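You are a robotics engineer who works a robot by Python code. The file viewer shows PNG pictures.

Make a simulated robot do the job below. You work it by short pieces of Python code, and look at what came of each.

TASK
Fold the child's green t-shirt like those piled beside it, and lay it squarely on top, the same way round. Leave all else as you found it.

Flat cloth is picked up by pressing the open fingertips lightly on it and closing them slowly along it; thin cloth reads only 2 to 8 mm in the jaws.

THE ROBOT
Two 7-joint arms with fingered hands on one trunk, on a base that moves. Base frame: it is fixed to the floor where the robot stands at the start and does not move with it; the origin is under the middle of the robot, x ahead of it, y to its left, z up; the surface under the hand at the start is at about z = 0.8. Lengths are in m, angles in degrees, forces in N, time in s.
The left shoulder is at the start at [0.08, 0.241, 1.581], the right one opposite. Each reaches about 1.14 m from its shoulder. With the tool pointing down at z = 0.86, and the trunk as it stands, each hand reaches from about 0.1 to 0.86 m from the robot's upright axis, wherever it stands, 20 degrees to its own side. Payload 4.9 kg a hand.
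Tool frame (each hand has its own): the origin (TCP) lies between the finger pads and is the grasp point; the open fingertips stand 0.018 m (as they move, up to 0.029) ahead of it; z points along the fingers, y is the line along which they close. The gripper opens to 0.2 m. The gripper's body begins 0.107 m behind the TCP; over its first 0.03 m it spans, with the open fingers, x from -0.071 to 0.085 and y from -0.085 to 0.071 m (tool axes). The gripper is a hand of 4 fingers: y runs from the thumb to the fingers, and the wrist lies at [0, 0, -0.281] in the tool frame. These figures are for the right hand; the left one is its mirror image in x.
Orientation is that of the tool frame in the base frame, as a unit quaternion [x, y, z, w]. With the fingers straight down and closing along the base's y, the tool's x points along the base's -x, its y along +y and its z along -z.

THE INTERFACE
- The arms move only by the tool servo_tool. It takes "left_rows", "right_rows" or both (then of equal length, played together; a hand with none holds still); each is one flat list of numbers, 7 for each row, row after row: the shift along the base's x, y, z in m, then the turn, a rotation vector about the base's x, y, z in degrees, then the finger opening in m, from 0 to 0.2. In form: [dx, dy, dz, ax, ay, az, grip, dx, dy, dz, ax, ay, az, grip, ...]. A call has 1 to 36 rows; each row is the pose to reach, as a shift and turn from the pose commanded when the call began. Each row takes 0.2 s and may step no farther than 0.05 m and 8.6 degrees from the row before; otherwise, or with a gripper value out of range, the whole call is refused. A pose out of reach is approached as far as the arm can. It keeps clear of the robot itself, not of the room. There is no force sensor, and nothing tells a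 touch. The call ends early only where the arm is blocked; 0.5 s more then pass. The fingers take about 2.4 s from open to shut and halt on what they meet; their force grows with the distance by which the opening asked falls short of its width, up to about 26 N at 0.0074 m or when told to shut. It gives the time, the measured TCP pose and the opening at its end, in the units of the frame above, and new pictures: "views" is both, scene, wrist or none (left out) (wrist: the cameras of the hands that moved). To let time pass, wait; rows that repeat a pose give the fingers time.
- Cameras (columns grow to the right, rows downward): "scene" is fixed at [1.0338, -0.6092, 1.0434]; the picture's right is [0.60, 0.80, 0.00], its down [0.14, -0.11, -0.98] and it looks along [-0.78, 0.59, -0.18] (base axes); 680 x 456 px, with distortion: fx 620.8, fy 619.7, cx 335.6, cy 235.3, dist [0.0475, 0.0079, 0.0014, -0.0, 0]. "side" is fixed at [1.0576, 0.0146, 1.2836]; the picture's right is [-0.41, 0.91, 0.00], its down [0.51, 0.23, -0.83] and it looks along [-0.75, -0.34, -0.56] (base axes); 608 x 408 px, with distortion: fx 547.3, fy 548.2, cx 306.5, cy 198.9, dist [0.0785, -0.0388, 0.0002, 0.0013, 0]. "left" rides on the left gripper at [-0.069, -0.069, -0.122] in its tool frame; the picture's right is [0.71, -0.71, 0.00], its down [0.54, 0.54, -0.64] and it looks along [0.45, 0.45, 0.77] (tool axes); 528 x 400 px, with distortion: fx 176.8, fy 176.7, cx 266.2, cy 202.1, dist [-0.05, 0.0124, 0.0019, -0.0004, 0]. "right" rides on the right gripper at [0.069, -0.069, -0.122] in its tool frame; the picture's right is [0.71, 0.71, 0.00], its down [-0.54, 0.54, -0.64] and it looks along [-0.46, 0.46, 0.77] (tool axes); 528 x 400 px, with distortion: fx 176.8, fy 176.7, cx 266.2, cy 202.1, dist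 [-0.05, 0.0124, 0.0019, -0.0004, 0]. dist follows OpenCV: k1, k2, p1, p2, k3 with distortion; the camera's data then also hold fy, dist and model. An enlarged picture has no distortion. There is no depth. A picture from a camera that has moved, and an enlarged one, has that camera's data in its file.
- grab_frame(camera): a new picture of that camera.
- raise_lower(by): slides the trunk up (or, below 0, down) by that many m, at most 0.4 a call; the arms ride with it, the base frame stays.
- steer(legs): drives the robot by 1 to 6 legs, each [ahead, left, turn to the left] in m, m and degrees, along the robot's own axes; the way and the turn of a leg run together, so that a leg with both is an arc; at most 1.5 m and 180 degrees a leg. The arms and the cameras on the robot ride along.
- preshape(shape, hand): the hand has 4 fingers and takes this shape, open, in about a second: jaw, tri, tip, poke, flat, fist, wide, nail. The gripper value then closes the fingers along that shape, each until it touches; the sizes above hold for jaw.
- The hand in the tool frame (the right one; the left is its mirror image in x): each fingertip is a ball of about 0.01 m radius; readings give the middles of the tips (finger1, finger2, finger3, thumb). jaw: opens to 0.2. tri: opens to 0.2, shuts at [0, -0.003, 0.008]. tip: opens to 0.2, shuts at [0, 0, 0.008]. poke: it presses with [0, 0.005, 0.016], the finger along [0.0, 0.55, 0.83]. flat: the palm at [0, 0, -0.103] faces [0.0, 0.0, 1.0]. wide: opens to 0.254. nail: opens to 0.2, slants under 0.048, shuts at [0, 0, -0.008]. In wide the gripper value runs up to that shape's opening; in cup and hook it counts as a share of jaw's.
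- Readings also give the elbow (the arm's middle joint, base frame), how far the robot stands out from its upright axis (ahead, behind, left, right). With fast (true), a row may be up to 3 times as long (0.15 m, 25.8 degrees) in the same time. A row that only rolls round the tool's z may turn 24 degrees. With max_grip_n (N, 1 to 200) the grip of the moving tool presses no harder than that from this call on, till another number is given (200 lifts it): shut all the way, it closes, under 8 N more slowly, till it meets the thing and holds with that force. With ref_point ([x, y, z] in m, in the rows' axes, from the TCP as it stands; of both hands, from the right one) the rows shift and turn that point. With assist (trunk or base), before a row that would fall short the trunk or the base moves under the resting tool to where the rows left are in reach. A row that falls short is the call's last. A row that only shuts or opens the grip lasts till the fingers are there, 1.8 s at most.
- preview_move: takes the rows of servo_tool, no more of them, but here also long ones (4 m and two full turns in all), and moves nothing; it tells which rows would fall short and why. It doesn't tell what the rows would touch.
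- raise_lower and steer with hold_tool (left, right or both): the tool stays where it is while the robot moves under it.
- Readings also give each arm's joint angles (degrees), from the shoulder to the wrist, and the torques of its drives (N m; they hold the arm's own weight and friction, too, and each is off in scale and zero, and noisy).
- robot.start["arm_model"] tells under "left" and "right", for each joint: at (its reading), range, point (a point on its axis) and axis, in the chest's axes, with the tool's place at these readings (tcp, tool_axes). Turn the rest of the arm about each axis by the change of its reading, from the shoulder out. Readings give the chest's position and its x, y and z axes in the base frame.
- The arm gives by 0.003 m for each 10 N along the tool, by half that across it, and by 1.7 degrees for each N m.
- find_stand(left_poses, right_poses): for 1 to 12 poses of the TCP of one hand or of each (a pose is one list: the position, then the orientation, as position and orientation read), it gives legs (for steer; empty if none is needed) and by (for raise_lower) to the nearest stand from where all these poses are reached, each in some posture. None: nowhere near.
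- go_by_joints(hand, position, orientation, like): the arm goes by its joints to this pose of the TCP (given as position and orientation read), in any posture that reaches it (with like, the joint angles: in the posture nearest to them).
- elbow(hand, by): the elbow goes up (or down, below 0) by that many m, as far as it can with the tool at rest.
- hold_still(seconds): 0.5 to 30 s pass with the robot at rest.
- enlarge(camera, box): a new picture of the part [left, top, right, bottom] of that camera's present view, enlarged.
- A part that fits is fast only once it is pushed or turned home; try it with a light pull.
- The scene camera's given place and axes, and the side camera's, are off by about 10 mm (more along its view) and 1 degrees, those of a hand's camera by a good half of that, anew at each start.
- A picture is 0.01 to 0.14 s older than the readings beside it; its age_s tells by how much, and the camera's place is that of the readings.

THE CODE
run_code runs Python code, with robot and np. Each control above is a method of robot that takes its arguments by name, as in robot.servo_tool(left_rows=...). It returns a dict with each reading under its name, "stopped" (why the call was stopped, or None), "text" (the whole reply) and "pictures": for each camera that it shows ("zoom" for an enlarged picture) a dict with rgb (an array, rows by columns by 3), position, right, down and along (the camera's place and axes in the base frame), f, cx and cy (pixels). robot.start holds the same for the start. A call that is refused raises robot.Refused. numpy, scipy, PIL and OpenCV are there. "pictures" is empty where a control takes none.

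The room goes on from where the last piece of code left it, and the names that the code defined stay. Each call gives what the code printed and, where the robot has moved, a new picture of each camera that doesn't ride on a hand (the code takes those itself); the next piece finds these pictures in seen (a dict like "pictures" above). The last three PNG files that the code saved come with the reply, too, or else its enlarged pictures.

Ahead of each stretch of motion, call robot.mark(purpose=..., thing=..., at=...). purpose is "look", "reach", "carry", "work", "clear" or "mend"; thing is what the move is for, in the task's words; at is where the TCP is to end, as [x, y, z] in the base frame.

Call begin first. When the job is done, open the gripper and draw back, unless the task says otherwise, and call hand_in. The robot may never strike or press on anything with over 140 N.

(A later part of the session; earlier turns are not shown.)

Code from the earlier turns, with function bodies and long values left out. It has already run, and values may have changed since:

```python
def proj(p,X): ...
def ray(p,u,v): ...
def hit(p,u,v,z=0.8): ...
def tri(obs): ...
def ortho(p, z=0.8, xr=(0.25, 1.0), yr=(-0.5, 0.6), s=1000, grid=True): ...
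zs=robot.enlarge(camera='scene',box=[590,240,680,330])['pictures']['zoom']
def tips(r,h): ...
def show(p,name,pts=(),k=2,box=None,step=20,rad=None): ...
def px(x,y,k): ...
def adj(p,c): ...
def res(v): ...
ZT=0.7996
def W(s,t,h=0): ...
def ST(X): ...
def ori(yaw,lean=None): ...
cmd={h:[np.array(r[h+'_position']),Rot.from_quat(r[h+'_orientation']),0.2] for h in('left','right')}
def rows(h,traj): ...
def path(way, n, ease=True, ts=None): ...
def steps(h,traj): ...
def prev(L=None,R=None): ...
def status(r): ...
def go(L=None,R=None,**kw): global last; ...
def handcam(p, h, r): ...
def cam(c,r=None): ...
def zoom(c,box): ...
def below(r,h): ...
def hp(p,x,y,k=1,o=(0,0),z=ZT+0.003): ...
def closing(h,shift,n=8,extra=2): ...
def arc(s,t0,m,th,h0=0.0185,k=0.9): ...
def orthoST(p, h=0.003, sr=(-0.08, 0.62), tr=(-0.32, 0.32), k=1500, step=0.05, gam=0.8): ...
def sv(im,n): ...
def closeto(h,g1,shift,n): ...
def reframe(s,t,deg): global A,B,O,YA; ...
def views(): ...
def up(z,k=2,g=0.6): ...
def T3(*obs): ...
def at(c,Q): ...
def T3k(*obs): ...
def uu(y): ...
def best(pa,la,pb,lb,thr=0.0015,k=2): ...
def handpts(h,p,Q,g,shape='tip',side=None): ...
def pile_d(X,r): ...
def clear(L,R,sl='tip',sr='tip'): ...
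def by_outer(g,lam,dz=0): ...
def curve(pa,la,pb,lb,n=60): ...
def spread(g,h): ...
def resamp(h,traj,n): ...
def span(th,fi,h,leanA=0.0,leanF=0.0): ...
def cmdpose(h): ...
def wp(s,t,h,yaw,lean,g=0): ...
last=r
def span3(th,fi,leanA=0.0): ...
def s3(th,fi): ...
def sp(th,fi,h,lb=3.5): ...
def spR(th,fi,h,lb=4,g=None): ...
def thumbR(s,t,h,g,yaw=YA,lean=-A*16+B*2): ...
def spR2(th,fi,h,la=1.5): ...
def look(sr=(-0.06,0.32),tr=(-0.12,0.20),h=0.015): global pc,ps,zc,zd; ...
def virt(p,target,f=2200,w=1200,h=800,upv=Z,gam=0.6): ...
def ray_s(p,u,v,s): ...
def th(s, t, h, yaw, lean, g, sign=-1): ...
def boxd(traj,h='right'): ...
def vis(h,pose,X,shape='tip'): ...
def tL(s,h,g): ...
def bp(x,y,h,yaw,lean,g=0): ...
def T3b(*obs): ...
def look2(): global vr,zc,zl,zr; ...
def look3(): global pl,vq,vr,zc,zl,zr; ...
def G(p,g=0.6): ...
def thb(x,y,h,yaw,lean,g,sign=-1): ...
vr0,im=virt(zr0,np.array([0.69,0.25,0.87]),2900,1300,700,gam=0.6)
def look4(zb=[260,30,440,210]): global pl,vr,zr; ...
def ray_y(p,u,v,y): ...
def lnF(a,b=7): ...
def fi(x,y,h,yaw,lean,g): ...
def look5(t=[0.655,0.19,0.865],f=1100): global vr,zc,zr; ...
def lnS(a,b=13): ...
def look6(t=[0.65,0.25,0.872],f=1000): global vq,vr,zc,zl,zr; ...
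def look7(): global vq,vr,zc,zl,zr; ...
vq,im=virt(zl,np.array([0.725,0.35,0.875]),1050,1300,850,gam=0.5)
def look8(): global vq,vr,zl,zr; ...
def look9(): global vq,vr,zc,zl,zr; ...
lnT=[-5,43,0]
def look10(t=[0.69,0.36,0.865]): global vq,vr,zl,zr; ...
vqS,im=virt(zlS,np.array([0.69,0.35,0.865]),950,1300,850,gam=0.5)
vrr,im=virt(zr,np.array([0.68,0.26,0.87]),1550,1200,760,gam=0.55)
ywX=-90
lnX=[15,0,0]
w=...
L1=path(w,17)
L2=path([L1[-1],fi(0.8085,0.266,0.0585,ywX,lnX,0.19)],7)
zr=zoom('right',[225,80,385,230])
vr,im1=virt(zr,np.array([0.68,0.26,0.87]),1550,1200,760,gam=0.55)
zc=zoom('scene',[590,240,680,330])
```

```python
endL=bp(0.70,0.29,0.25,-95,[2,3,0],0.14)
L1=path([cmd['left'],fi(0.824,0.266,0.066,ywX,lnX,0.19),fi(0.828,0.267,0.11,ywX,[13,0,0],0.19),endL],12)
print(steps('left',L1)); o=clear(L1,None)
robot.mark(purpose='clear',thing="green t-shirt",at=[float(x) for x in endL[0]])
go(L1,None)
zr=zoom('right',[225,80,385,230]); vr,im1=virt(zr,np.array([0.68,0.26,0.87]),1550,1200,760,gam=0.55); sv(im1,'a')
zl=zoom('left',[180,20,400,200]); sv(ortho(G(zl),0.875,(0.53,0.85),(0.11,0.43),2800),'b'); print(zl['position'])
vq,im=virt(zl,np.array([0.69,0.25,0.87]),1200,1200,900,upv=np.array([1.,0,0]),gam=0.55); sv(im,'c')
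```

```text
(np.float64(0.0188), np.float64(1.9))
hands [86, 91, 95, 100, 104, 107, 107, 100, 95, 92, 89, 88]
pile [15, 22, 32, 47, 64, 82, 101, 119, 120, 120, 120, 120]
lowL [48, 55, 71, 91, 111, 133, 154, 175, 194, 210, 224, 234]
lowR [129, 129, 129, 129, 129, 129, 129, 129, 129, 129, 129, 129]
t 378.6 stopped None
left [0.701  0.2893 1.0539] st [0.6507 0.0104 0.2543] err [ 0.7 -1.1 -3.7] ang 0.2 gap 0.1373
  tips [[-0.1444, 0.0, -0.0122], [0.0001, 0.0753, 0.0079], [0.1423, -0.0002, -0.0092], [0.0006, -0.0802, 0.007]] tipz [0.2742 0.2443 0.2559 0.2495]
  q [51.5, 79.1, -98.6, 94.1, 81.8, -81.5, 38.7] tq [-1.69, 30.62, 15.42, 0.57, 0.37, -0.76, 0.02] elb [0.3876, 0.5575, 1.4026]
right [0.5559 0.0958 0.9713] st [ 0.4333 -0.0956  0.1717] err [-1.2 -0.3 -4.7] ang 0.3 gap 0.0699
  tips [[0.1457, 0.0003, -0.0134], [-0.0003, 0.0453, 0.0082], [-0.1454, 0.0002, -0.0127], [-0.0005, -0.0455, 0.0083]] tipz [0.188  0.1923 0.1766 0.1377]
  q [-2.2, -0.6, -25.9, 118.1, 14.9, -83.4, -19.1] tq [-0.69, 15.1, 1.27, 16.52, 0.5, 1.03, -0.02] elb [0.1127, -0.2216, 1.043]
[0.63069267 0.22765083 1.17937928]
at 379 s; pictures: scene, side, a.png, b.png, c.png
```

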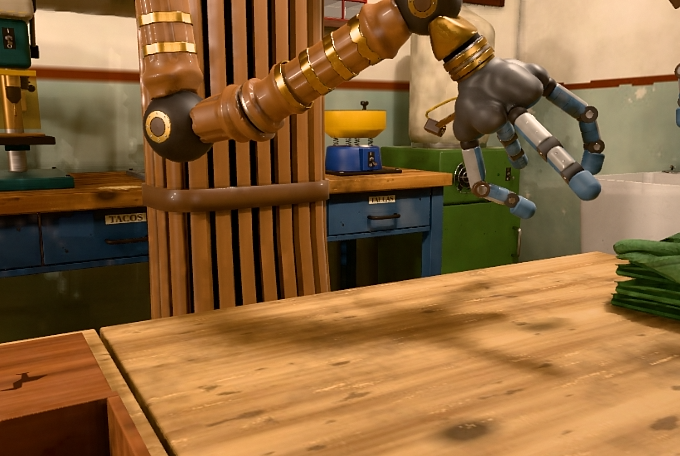

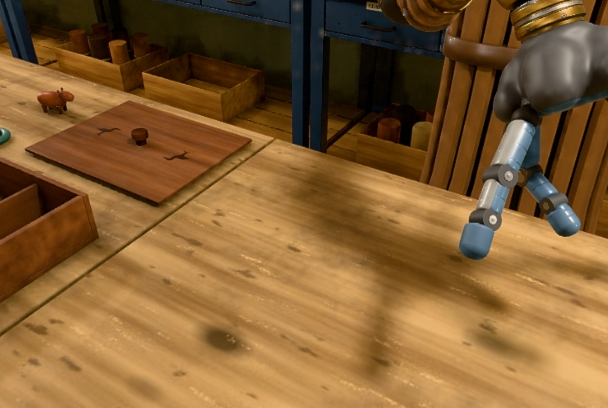

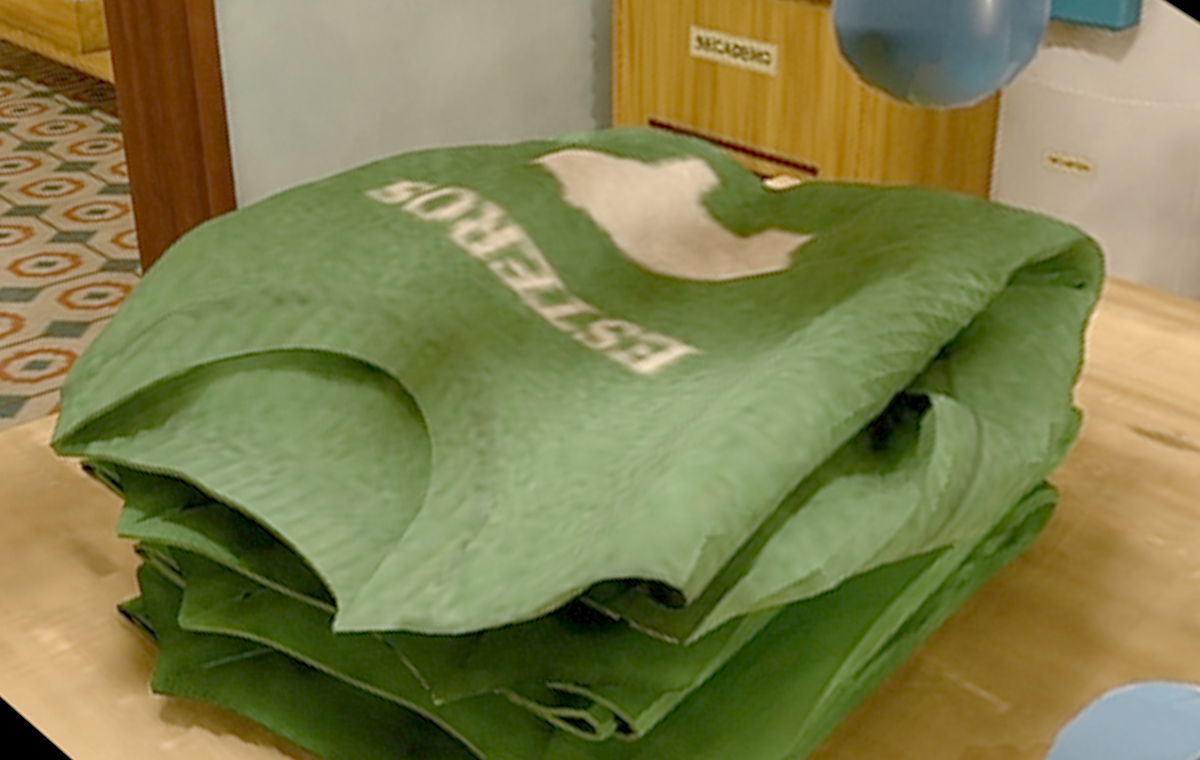

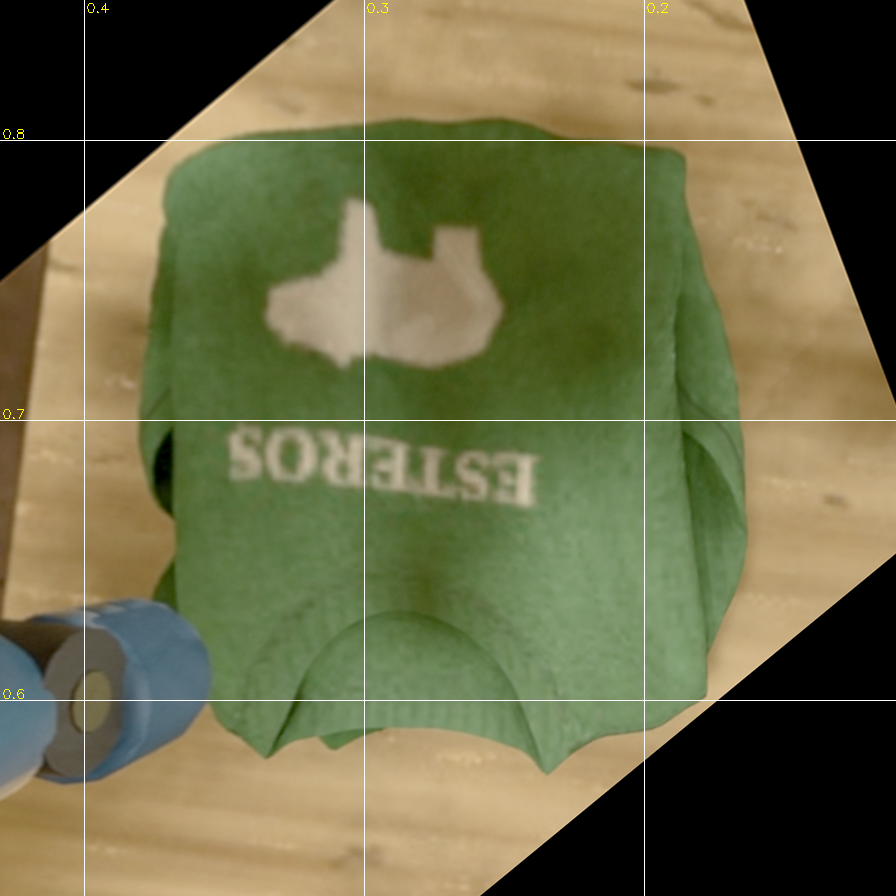

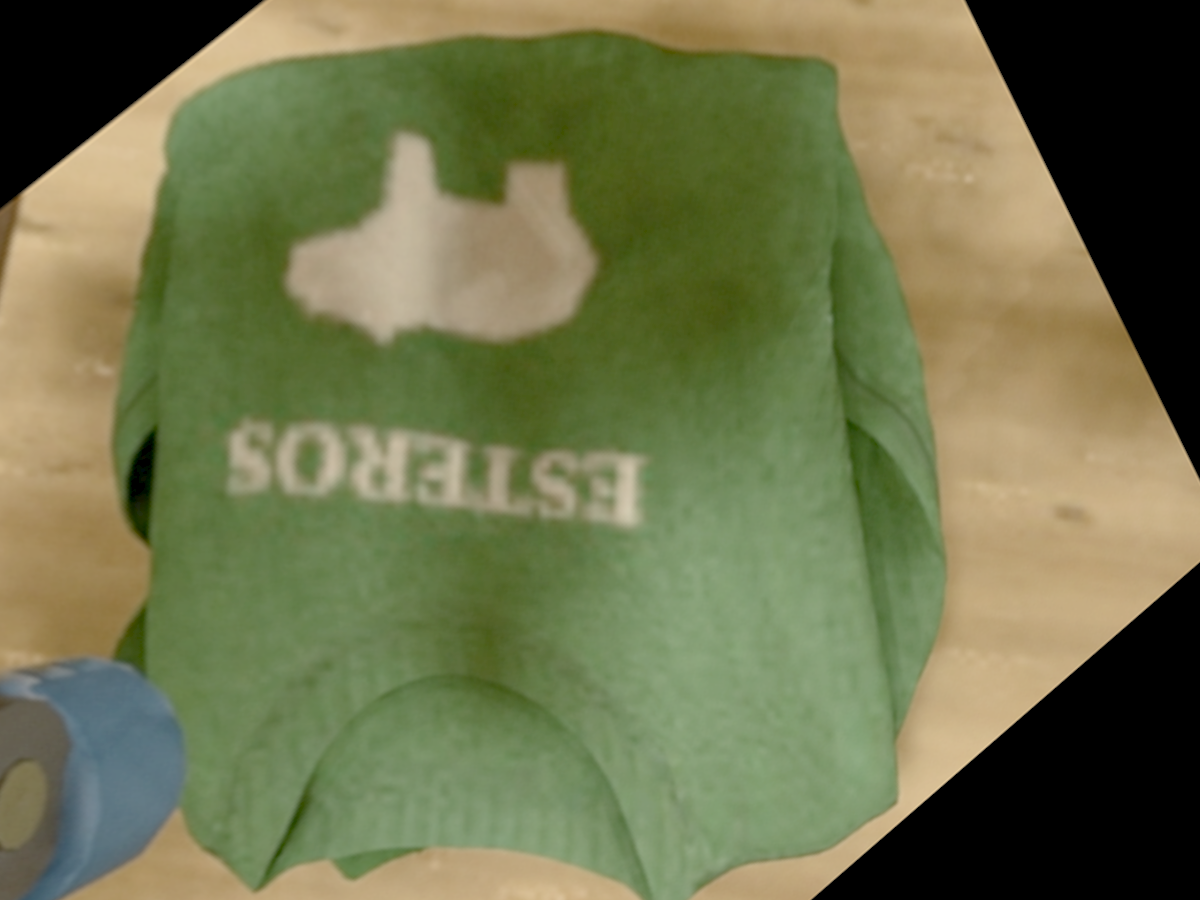

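```python
lnR=[-5,-43,0]; gq=0.06
wR=[cmd['right'],thb(0.64,0.095,0.11,-15,[-12,-38,0],gq),thb(0.677,0.125,0.066,0,lnR,gq),thb(0.680,0.143,0.059,0,lnR,gq)]
wL=[cmd['left'],thb(0.70,0.40,0.185,-145,[-3,22,0],0.08),thb(0.705,0.425,0.10,-180,lnT,gq),thb(0.705,0.402,0.075,-180,lnT,gq)]
R1=path(wR,18); L1=path(wL,18)
R2=path([R1[-1],thb(0.68,0.159,0.065,0,lnR,gq),thb(0.68,0.174,0.074,0,lnR,gq),thb(0.68,0.193,0.079,0,lnR,gq)],8)
L2=path([L1[-1],thb(0.705,0.385,0.075,-180,lnT,gq),thb(0.705,0.372,0.076,-180,lnT,gq),thb(0.705,0.364,0.077,-180,lnT,gq)],8)
print(steps('right',R1+R2),steps('left',L1+L2)); o=clear(L1+L2,R1+R2); prev(L1+L2,R1+R2)
for h_,T_ in (('left',L1+L2),('right',R1+R2)):
    print(h_,[int(1000*min([x[2]-ZT-r for x,r in zip(*handpts(h_,*q)) if 0.57<x[0]<0.82 and 0.19<x[1]<0.355]+[0.3])) for q in T_])
```

```text
(np.float64(0.0114), np.float64(2.9)) (np.float64(0.022), np.float64(7.0))
hands [81, 73, 67, 62, 63, 69, 82, 98, 117, 135, 154, 169, 168, 165, 162, 157, 141, 117, 109, 99, 86, 74, 61, 49, 39, 31]
pile [117, 114, 111, 107, 104, 100, 96, 90, 85, 79, 72, 64, 56, 48, 40, 33, 24, 16, 12, 6, 1, 0, 3, 5, 7, 7]
lowL [234, 232, 227, 221, 214, 205, 196, 187, 176, 166, 154, 142, 130, 117, 104, 90, 76, 61, 61, 61, 61, 61, 61, 62, 63, 63]
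lowR [128, 127, 126, 123, 120, 117, 112, 107, 102, 96, 89, 81, 72, 63, 56, 51, 48, 45, 46, 49, 52, 56, 60, 63, 64, 65]
every row is in reach
left fingertips at the last pose, as now bent (base frame): [[0.558, 0.343, 0.902], [0.701, 0.28, 0.951], [0.843, 0.351, 0.923], [0.705, 0.393, 0.845]]
right fingertips at the last pose, as now bent (base frame): [[0.531, 0.213, 0.906], [0.677, 0.256, 0.933], [0.822, 0.204, 0.929], [0.68, 0.19, 0.871]]
left [233, 231, 226, 220, 213, 224, 220, 214, 208, 201, 195, 187, 177, 300, 300, 300, 300, 115, 115, 115, 115, 115, 115, 116, 117, 117]
right [300, 300, 300, 300, 300, 300, 300, 300, 300, 300, 300, 300, 300, 300, 300, 300, 102, 99, 100, 103, 106, 110, 114, 117, 118, 65]
at 379 s; pictures: scene, side
```

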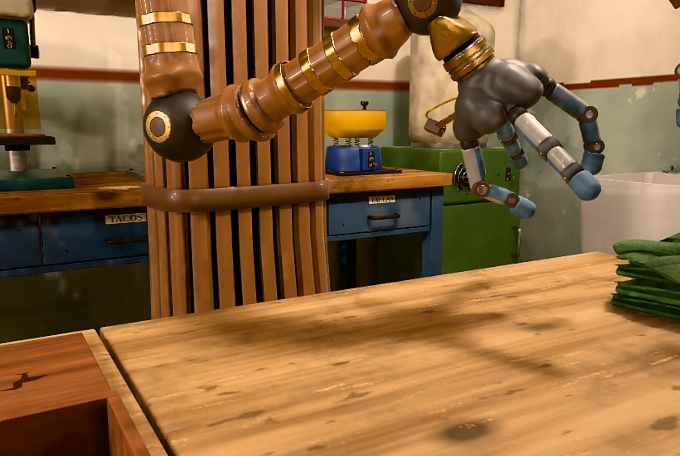

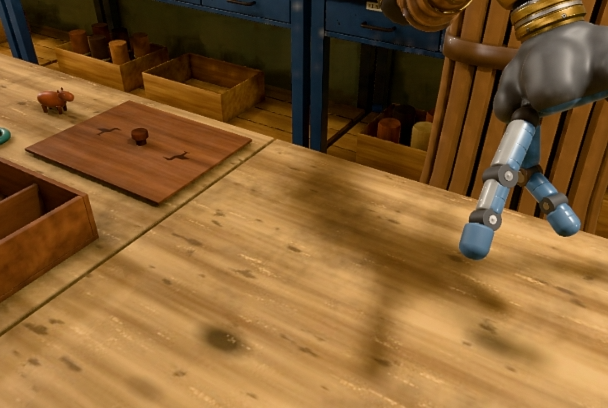

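```python
from PIL import Image
a=robot.enlarge(camera='scene',box=[480,180,680,360])
b=robot.grab_frame(camera='side')
Image.fromarray(a['pictures']['zoom']['rgb']).save('c1.png')
Image.fromarray(b['pictures']['side']['rgb']).save('c2.png')
c=robot.grab_frame(camera='left')
Image.fromarray(c['pictures']['left']['rgb']).resize((1056,800),Image.LANCZOS).save('c3.png')
print(c['text'][:1500])
```

```text
taken
at 379 s; pictures: c1.png, c2.png, c3.png
```

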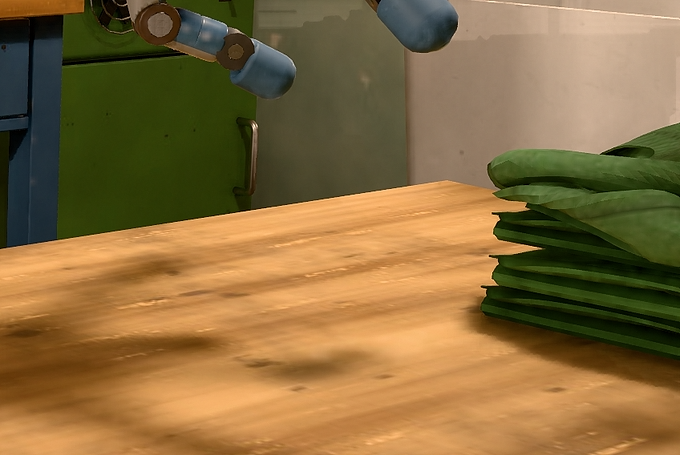

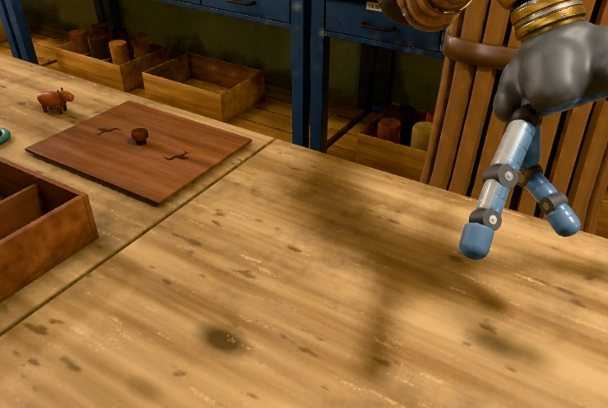

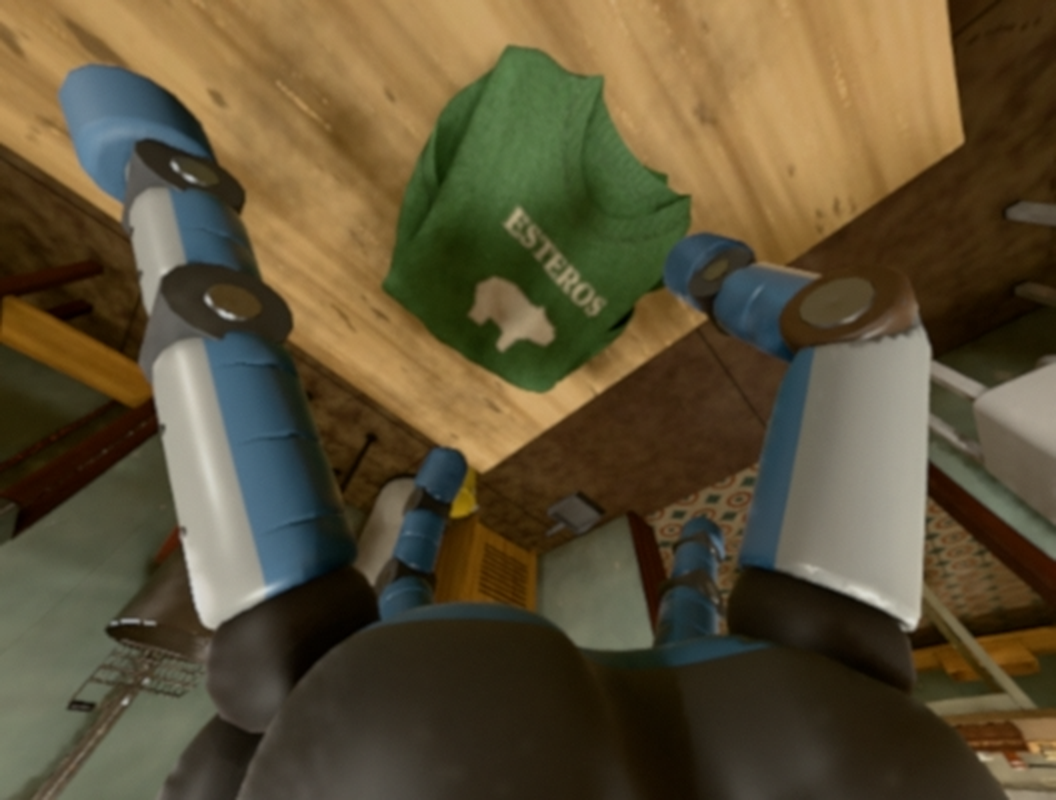

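```python
zr=zoom('right',[225,80,385,230]); vr,im1=virt(zr,np.array([0.68,0.26,0.87]),1550,1200,760,gam=0.55)
zl=zoom('left',[170,10,370,210])
sv(im1,'a')
sv(ortho(G(zl),0.88,(0.54,0.86),(0.12,0.44),2500),'c')
zs2=zoom('scene',[590,225,680,330]); 
Image.fromarray(zs2['rgb']).save('s.png')
print(len(L1),len(R1),len(L2),len(R2))
for l,r in zip(L1+L2,R1+R2):
    tl=l[0]+l[1].apply([0,-(0.01+l[2]/2),0.008]); tr=r[0]+r[1].apply([0,-(0.01+r[2]/2),0.008])
    print(np.round(tl-[0,0,ZT],3),round(l[2],3),np.round(tr-[0,0,ZT],3),round(r[2],3))
print(lnT,lnR,gq)
```

```text
18 18 8 8
[0.627 0.306 0.25 ] 0.135 [0.544 0.073 0.142] 0.069
[0.635 0.317 0.246] 0.13 [0.553 0.074 0.141] 0.068
[0.644 0.329 0.241] 0.123 [0.563 0.075 0.14 ] 0.067
[0.653 0.341 0.235] 0.116 [0.574 0.077 0.137] 0.065
[0.663 0.353 0.228] 0.109 [0.586 0.079 0.134] 0.064
[0.672 0.365 0.219] 0.102 [0.597 0.081 0.131] 0.063
[0.681 0.377 0.21 ] 0.095 [0.609 0.084 0.126] 0.062
[0.69  0.387 0.201] 0.088 [0.62  0.088 0.121] 0.061
[0.697 0.396 0.19 ] 0.083 [0.63  0.091 0.116] 0.06
[0.702 0.403 0.18 ] 0.078 [0.64  0.095 0.11 ] 0.06
[0.705 0.41  0.168] 0.073 [0.648 0.099 0.103] 0.06
[0.705 0.416 0.156] 0.069 [0.656 0.103 0.095] 0.06
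[0.704 0.421 0.144] 0.065 [0.663 0.108 0.086] 0.06
[0.703 0.424 0.131] 0.062 [0.669 0.114 0.077] 0.06
[0.703 0.425 0.118] 0.061 [0.674 0.12  0.07 ] 0.06
[0.704 0.425 0.104] 0.06 [0.677 0.126 0.065] 0.06
[0.705 0.418 0.09 ] 0.06 [0.679 0.135 0.062] 0.06
[0.705 0.402 0.075] 0.06 [0.68  0.143 0.059] 0.06
[0.705 0.399 0.075] 0.06 [0.68  0.147 0.06 ] 0.06
[0.705 0.394 0.075] 0.06 [0.68  0.153 0.063] 0.06
[0.705 0.389 0.075] 0.06 [0.68  0.16  0.066] 0.06
[0.705 0.383 0.075] 0.06 [0.68  0.168 0.07 ] 0.06
[0.705 0.377 0.075] 0.06 [0.68  0.175 0.074] 0.06
[0.705 0.372 0.076] 0.06 [0.68  0.182 0.077] 0.06
[0.705 0.367 0.077] 0.06 [0.68  0.188 0.078] 0.06
[0.705 0.364 0.077] 0.06 [0.68  0.193 0.079] 0.06
[-5, 43, 0] [-5, -43, 0] 0.06
at 379 s; pictures: a.png, c.png, s.png
```

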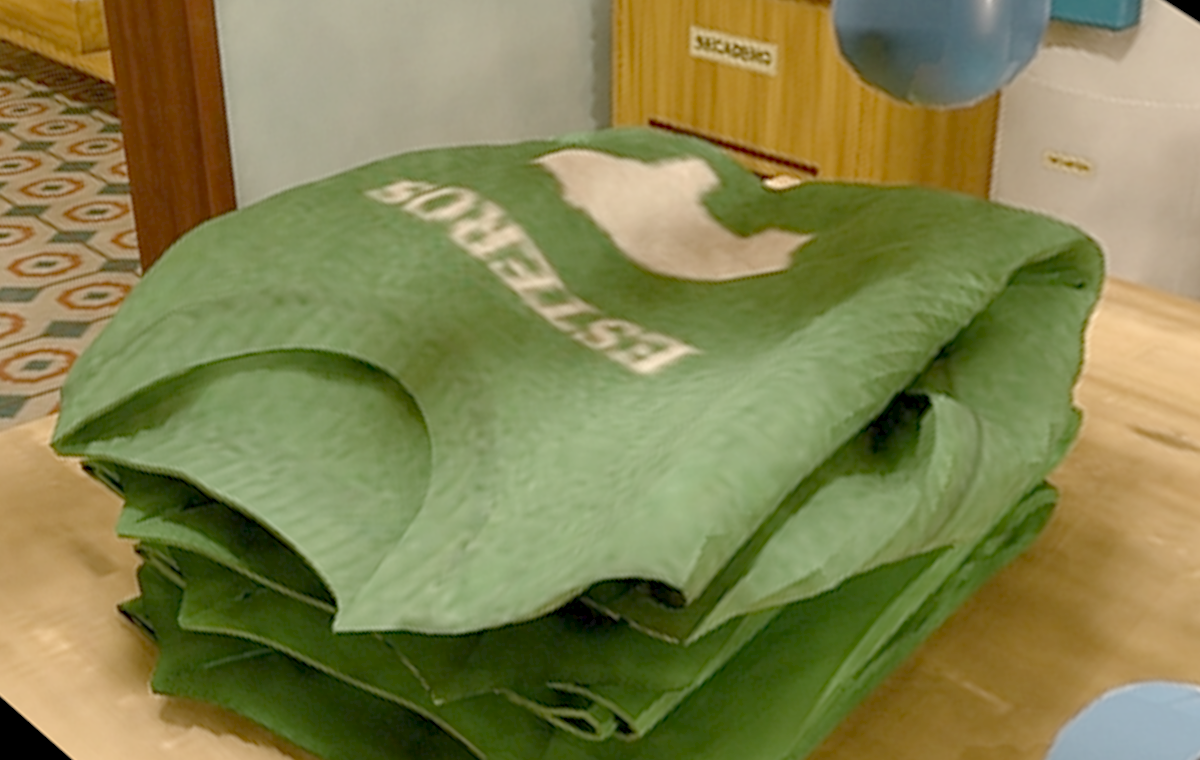

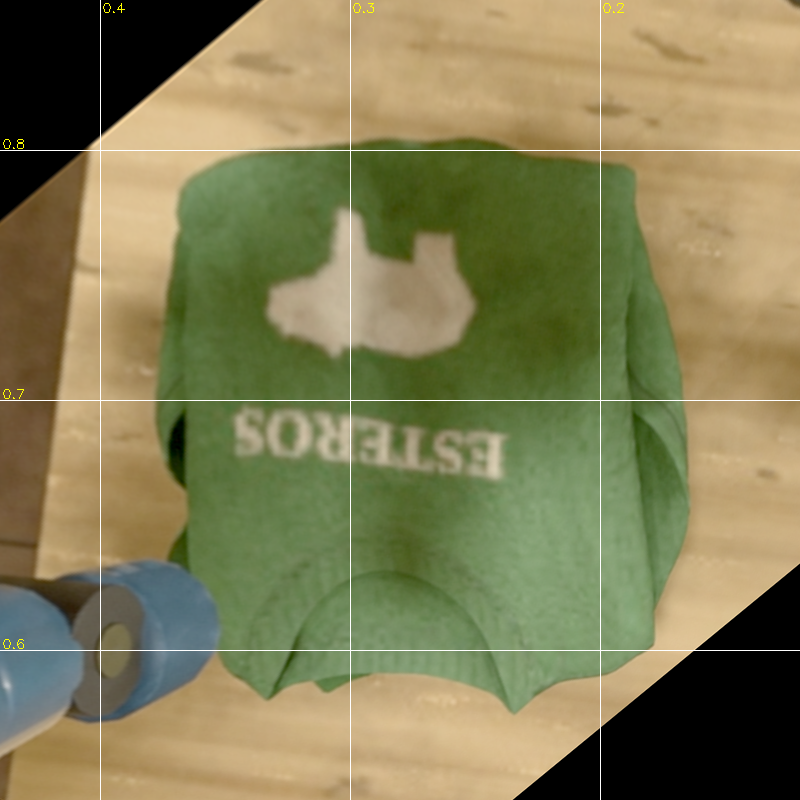

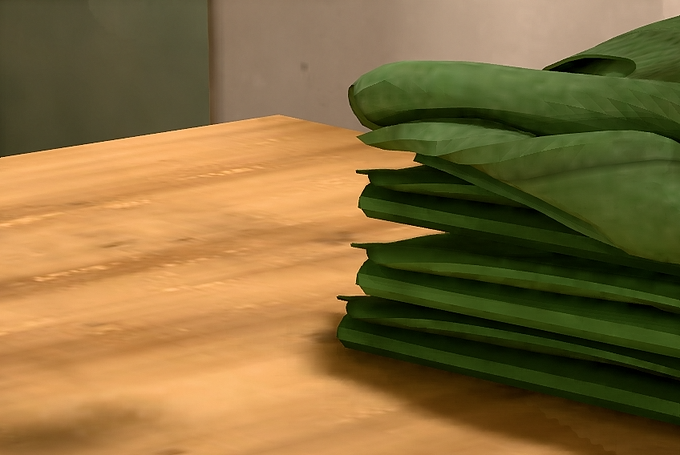

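```python
robot.mark(purpose='mend',thing="green t-shirt (tuck its side folds in on the pile)",at=[float(v) for v in L2[-1][0]])
r=go(L1+L2,R1+R2)
print(tips(last,'left')); print(tips(last,'right'))
zs3=zoom('scene',[590,225,680,330]); Image.fromarray(zs3['rgb']).save('s.png')
pl=robot.grab_frame(camera='left')['pictures']['left']['rgb']; pr=robot.grab_frame(camera='right')['pictures']['right']['rgb']
Image.fromarray(pl).resize((1056,800),Image.LANCZOS).save('l.png')
Image.fromarray(pr).resize((1056,800),Image.LANCZOS).save('r.png')
```

```text
t 384.9 stopped None
left [0.7013 0.3403 0.9069] st [0.7009 0.0011 0.1073] err [-1.8  0.1 -2.8] ang 0.4 gap 0.0615
  tips [[-0.1466, 0.0002, -0.0137], [0.0002, 0.0396, 0.0075], [0.1464, 0.0003, -0.0139], [0.0003, -0.0397, 0.0076]] tipz [0.1065 0.1289 0.1285 0.0747]
  q [63.9, 54.2, -90.1, 67.8, 101.0, -70.8, -95.1] tq [-1.98, 28.84, 12.09, 4.74, 1.42, -0.75, 0.01] elb [0.2759, 0.548, 1.2316]
right [0.679  0.2174 0.9072] st [0.576  0.0024 0.1076] err [ 0.9  0.6 -4.5] ang 0.3 gap 0.0601
  tips [[0.1457, 0.0003, -0.0134], [0.0, 0.0402, 0.0082], [-0.1436, 0.0003, -0.0102], [-0.0011, -0.0404, 0.0082]] tipz [0.1063 0.1288 0.1264 0.0743]
  q [-7.3, 25.1, -26.3, 75.0, 44.9, -70.2, -60.9] tq [-0.08, 29.31, 4.76, 17.47, 1.26, 0.7, -0.1] elb [0.2975, -0.1944, 1.1008]
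[[0.55414508 0.34520523 0.90608792]
 [0.70089098 0.30630302 0.92854459]
 [0.84618974 0.35389441 0.92807583]
 [0.70333253 0.36406075 0.87426205]]
[[0.53274858 0.21327028 0.90593193]
 [0.67849346 0.25250945 0.92842145]
 [0.82128072 0.20606192 0.92598124]
 [0.68190156 0.19321052 0.87392749]]
at 385 s; pictures: scene, side, s.png, l.png, r.png
```

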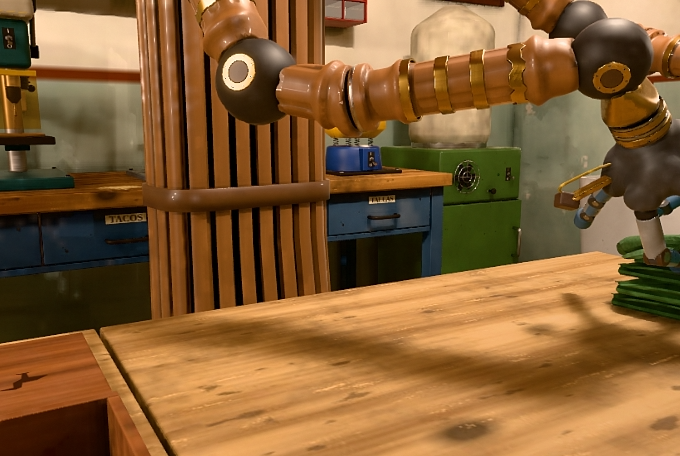

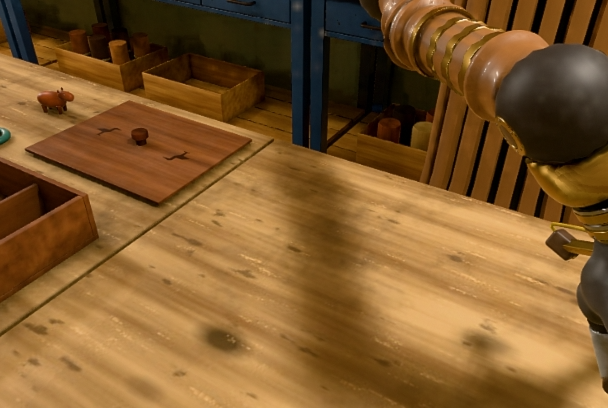

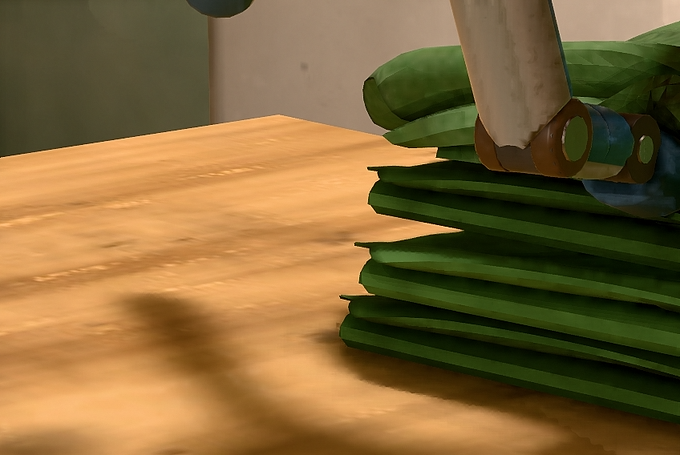

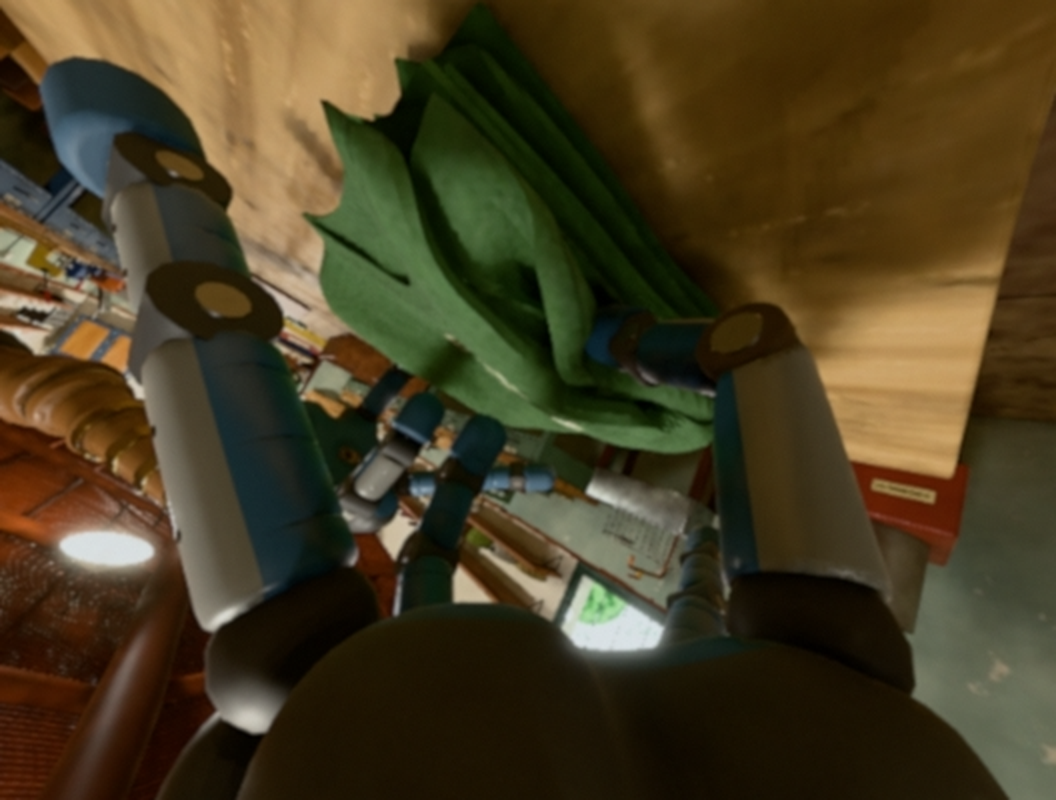

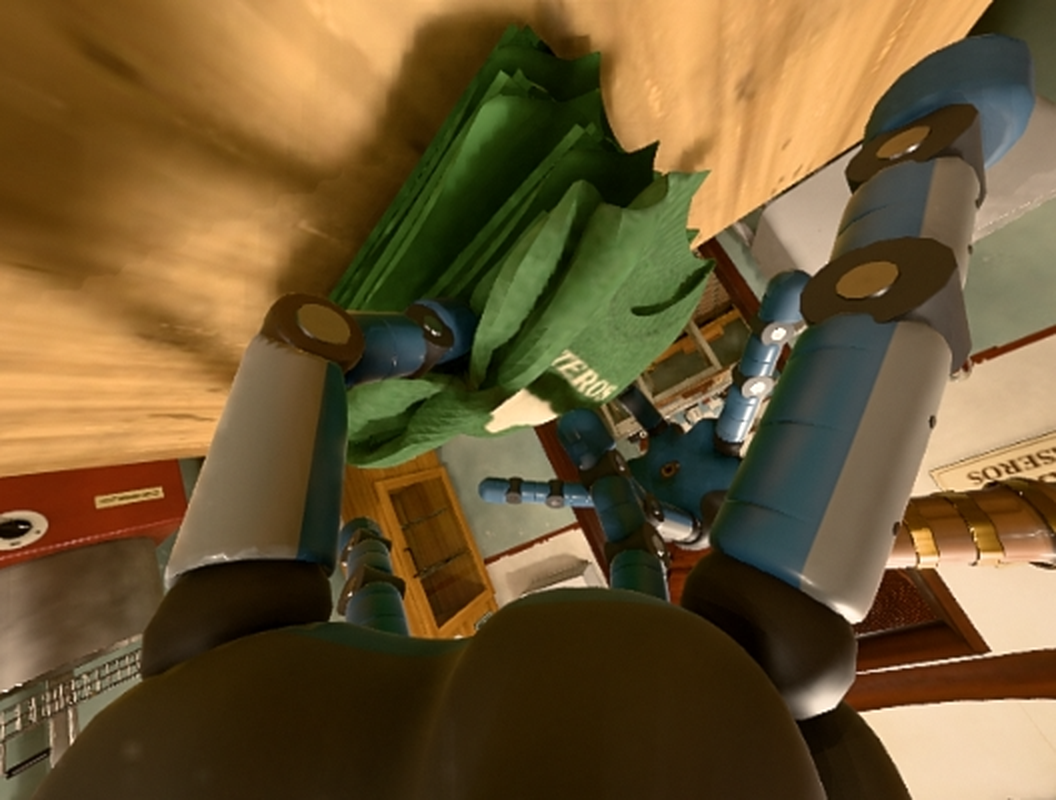

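```python
wr=[tuple(cmd['right']), thb(0.68,0.170,0.080,0,lnR,gq), thb(0.677,0.145,0.086,0,lnR,gq), bp(0.56,0.10,0.17,-40,[-22,-30,0],0.07)]
wl=[tuple(cmd['left']), thb(0.705,0.385,0.079,-180,lnT,gq), thb(0.705,0.408,0.088,-180,lnT,gq), bp(0.715,0.385,0.205,-175,[-3,18,0],0.07)]
```

```text
at 385 s; pictures: none, as the robot has not moved
```

```python
ts=[0,0.17,0.33,1]
R3=path(wr,15,ts=ts); L3=path(wl,15,ts=ts)
print(steps('left',L3),steps('right',R3))
for l,r in zip(L3,R3):
    tl=l[0]+l[1].apply([0,-(0.01+l[2]/2),0.008]); tr=r[0]+r[1].apply([0,-(0.01+r[2]/2),0.008])
    fl=l[0]+l[1].apply([0,(0.01+l[2]/2),0.008]); fr=r[0]+r[1].apply([0,(0.01+r[2]/2),0.008])
    print(np.round(tl-[0,0,ZT],3),np.round(fl-[0,0,ZT],3),'|',np.round(tr-[0,0,ZT],3),np.round(fr-[0,0,ZT],3),np.round(r[0]+r[1].apply([-0.146,0,-0.013])-[0,0,ZT],3))
o=clear(L3,R3); prev(L3,R3)
```

```text
(np.float64(0.0132), np.float64(3.2)) (np.float64(0.0191), np.float64(4.8))
[0.705 0.369 0.077] [0.703 0.31  0.132] | [0.68  0.188 0.079] [0.678 0.246 0.134] [0.823 0.198 0.133]
[0.705 0.375 0.078] [0.703 0.316 0.132] | [0.68  0.181 0.079] [0.678 0.24  0.134] [0.823 0.192 0.133]
[0.705 0.383 0.079] [0.703 0.324 0.133] | [0.68  0.173 0.08 ] [0.678 0.231 0.134] [0.823 0.183 0.134]
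[0.705 0.394 0.081] [0.703 0.335 0.135] | [0.68  0.162 0.081] [0.677 0.221 0.136] [0.822 0.172 0.135]
[0.705 0.406 0.086] [0.703 0.347 0.14 ] | [0.678 0.15  0.084] [0.675 0.208 0.139] [0.821 0.16  0.138]
[0.705 0.41  0.092] [0.703 0.349 0.145] | [0.674 0.139 0.088] [0.674 0.198 0.143] [0.817 0.143 0.141]
[0.705 0.412 0.101] [0.704 0.349 0.151] | [0.665 0.128 0.093] [0.672 0.187 0.147] [0.81  0.121 0.143]
[0.705 0.415 0.111] [0.705 0.348 0.158] | [0.653 0.117 0.099] [0.666 0.176 0.153] [0.798 0.099 0.146]
[0.705 0.417 0.122] [0.707 0.348 0.166] | [0.639 0.107 0.105] [0.657 0.166 0.159] [0.782 0.078 0.151]
[0.706 0.419 0.134] [0.709 0.347 0.175] | [0.622 0.098 0.112] [0.646 0.157 0.166] [0.763 0.059 0.155]
[0.707 0.422 0.147] [0.711 0.346 0.185] | [0.603 0.091 0.119] [0.633 0.149 0.173] [0.742 0.042 0.161]
[0.708 0.424 0.16 ] [0.713 0.345 0.194] | [0.584 0.084 0.126] [0.619 0.141 0.18 ] [0.721 0.027 0.166]
[0.71  0.425 0.172] [0.715 0.344 0.204] | [0.566 0.079 0.132] [0.606 0.135 0.186] [0.7   0.014 0.172]
[0.711 0.427 0.182] [0.717 0.343 0.212] | [0.55  0.075 0.138] [0.594 0.131 0.192] [0.681 0.005 0.177]
[0.711 0.428 0.191] [0.719 0.342 0.219] | [0.536 0.073 0.143] [0.584 0.127 0.197] [ 0.665 -0.003  0.181]
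hands [40, 53, 68, 89, 114, 126, 135, 145, 155, 166, 177, 188, 199, 205, 209]
pile [8, 8, 8, 12, 21, 32, 43, 54, 65, 76, 86, 94, 102, 111, 120]
lowL [63, 64, 65, 67, 72, 78, 87, 97, 108, 120, 133, 146, 158, 168, 177]
lowR [65, 65, 66, 67, 70, 74, 79, 85, 91, 98, 105, 112, 118, 124, 129]
every row is in reach
left fingertips at the last pose, as now bent (base frame): [[0.568, 0.378, 1.017], [0.717, 0.347, 1.013], [0.859, 0.405, 1.024], [0.711, 0.423, 0.988]]
right fingertips at the last pose, as now bent (base frame): [[0.439, 0.183, 0.988], [0.581, 0.125, 0.99], [0.664, 0.0, 0.975], [0.539, 0.076, 0.942]]
at 385 s; pictures: scene, side
```

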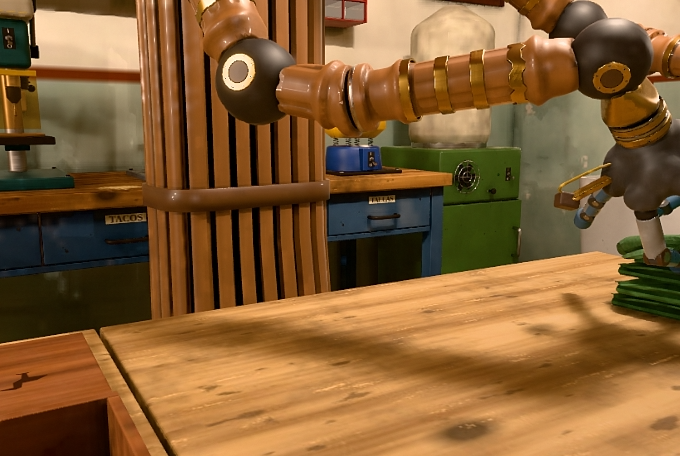

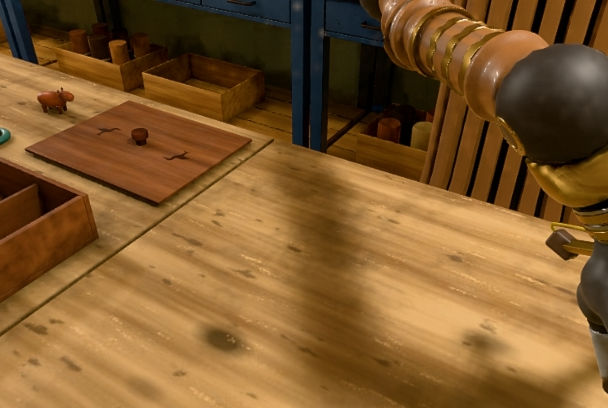

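```python
robot.mark(purpose='clear',thing="green t-shirt on the pile",at=[float(v) for v in L3[-1][0]])
r=go(L3,R3)
look9()
```

```text
t 388.5 stopped None
left [0.7141 0.3854 1.008 ] st [0.7476 0.0051 0.2084] err [-0.5 -2.1 -4.2] ang 0.4 gap 0.0682
  tips [[-0.1466, 0.0002, -0.0137], [0.0003, 0.0453, 0.008], [0.1464, 0.0003, -0.0139], [0.0004, -0.0441, 0.0092]] tipz [0.2182 0.2152 0.2249 0.1857]
  q [63.3, 71.2, -95.9, 84.9, 87.8, -73.1, -64.8] tq [-1.35, 30.9, 14.68, 2.33, 0.67, -0.42, 0.02] elb [0.3095, 0.601, 1.3434]
right [0.5553 0.0961 0.9739] st [ 0.4335 -0.0962  0.1743] err [-1.8  0.  -2.1] ang 0.4 gap 0.0688
  tips [[0.1457, 0.0003, -0.0134], [-0.0003, 0.0454, 0.008], [-0.1436, 0.0003, -0.0102], [0.0007, -0.0445, 0.0081]] tipz [0.19   0.1953 0.1779 0.141 ]
  q [-3.3, -0.9, -24.6, 118.7, 14.9, -83.6, -19.4] tq [0.29, 15.03, 1.65, 16.96, 0.67, 0.98, -0.09] elb [0.1097, -0.2226, 1.0434]
at 389 s; pictures: scene, side, a.png, b.png, c.png
```

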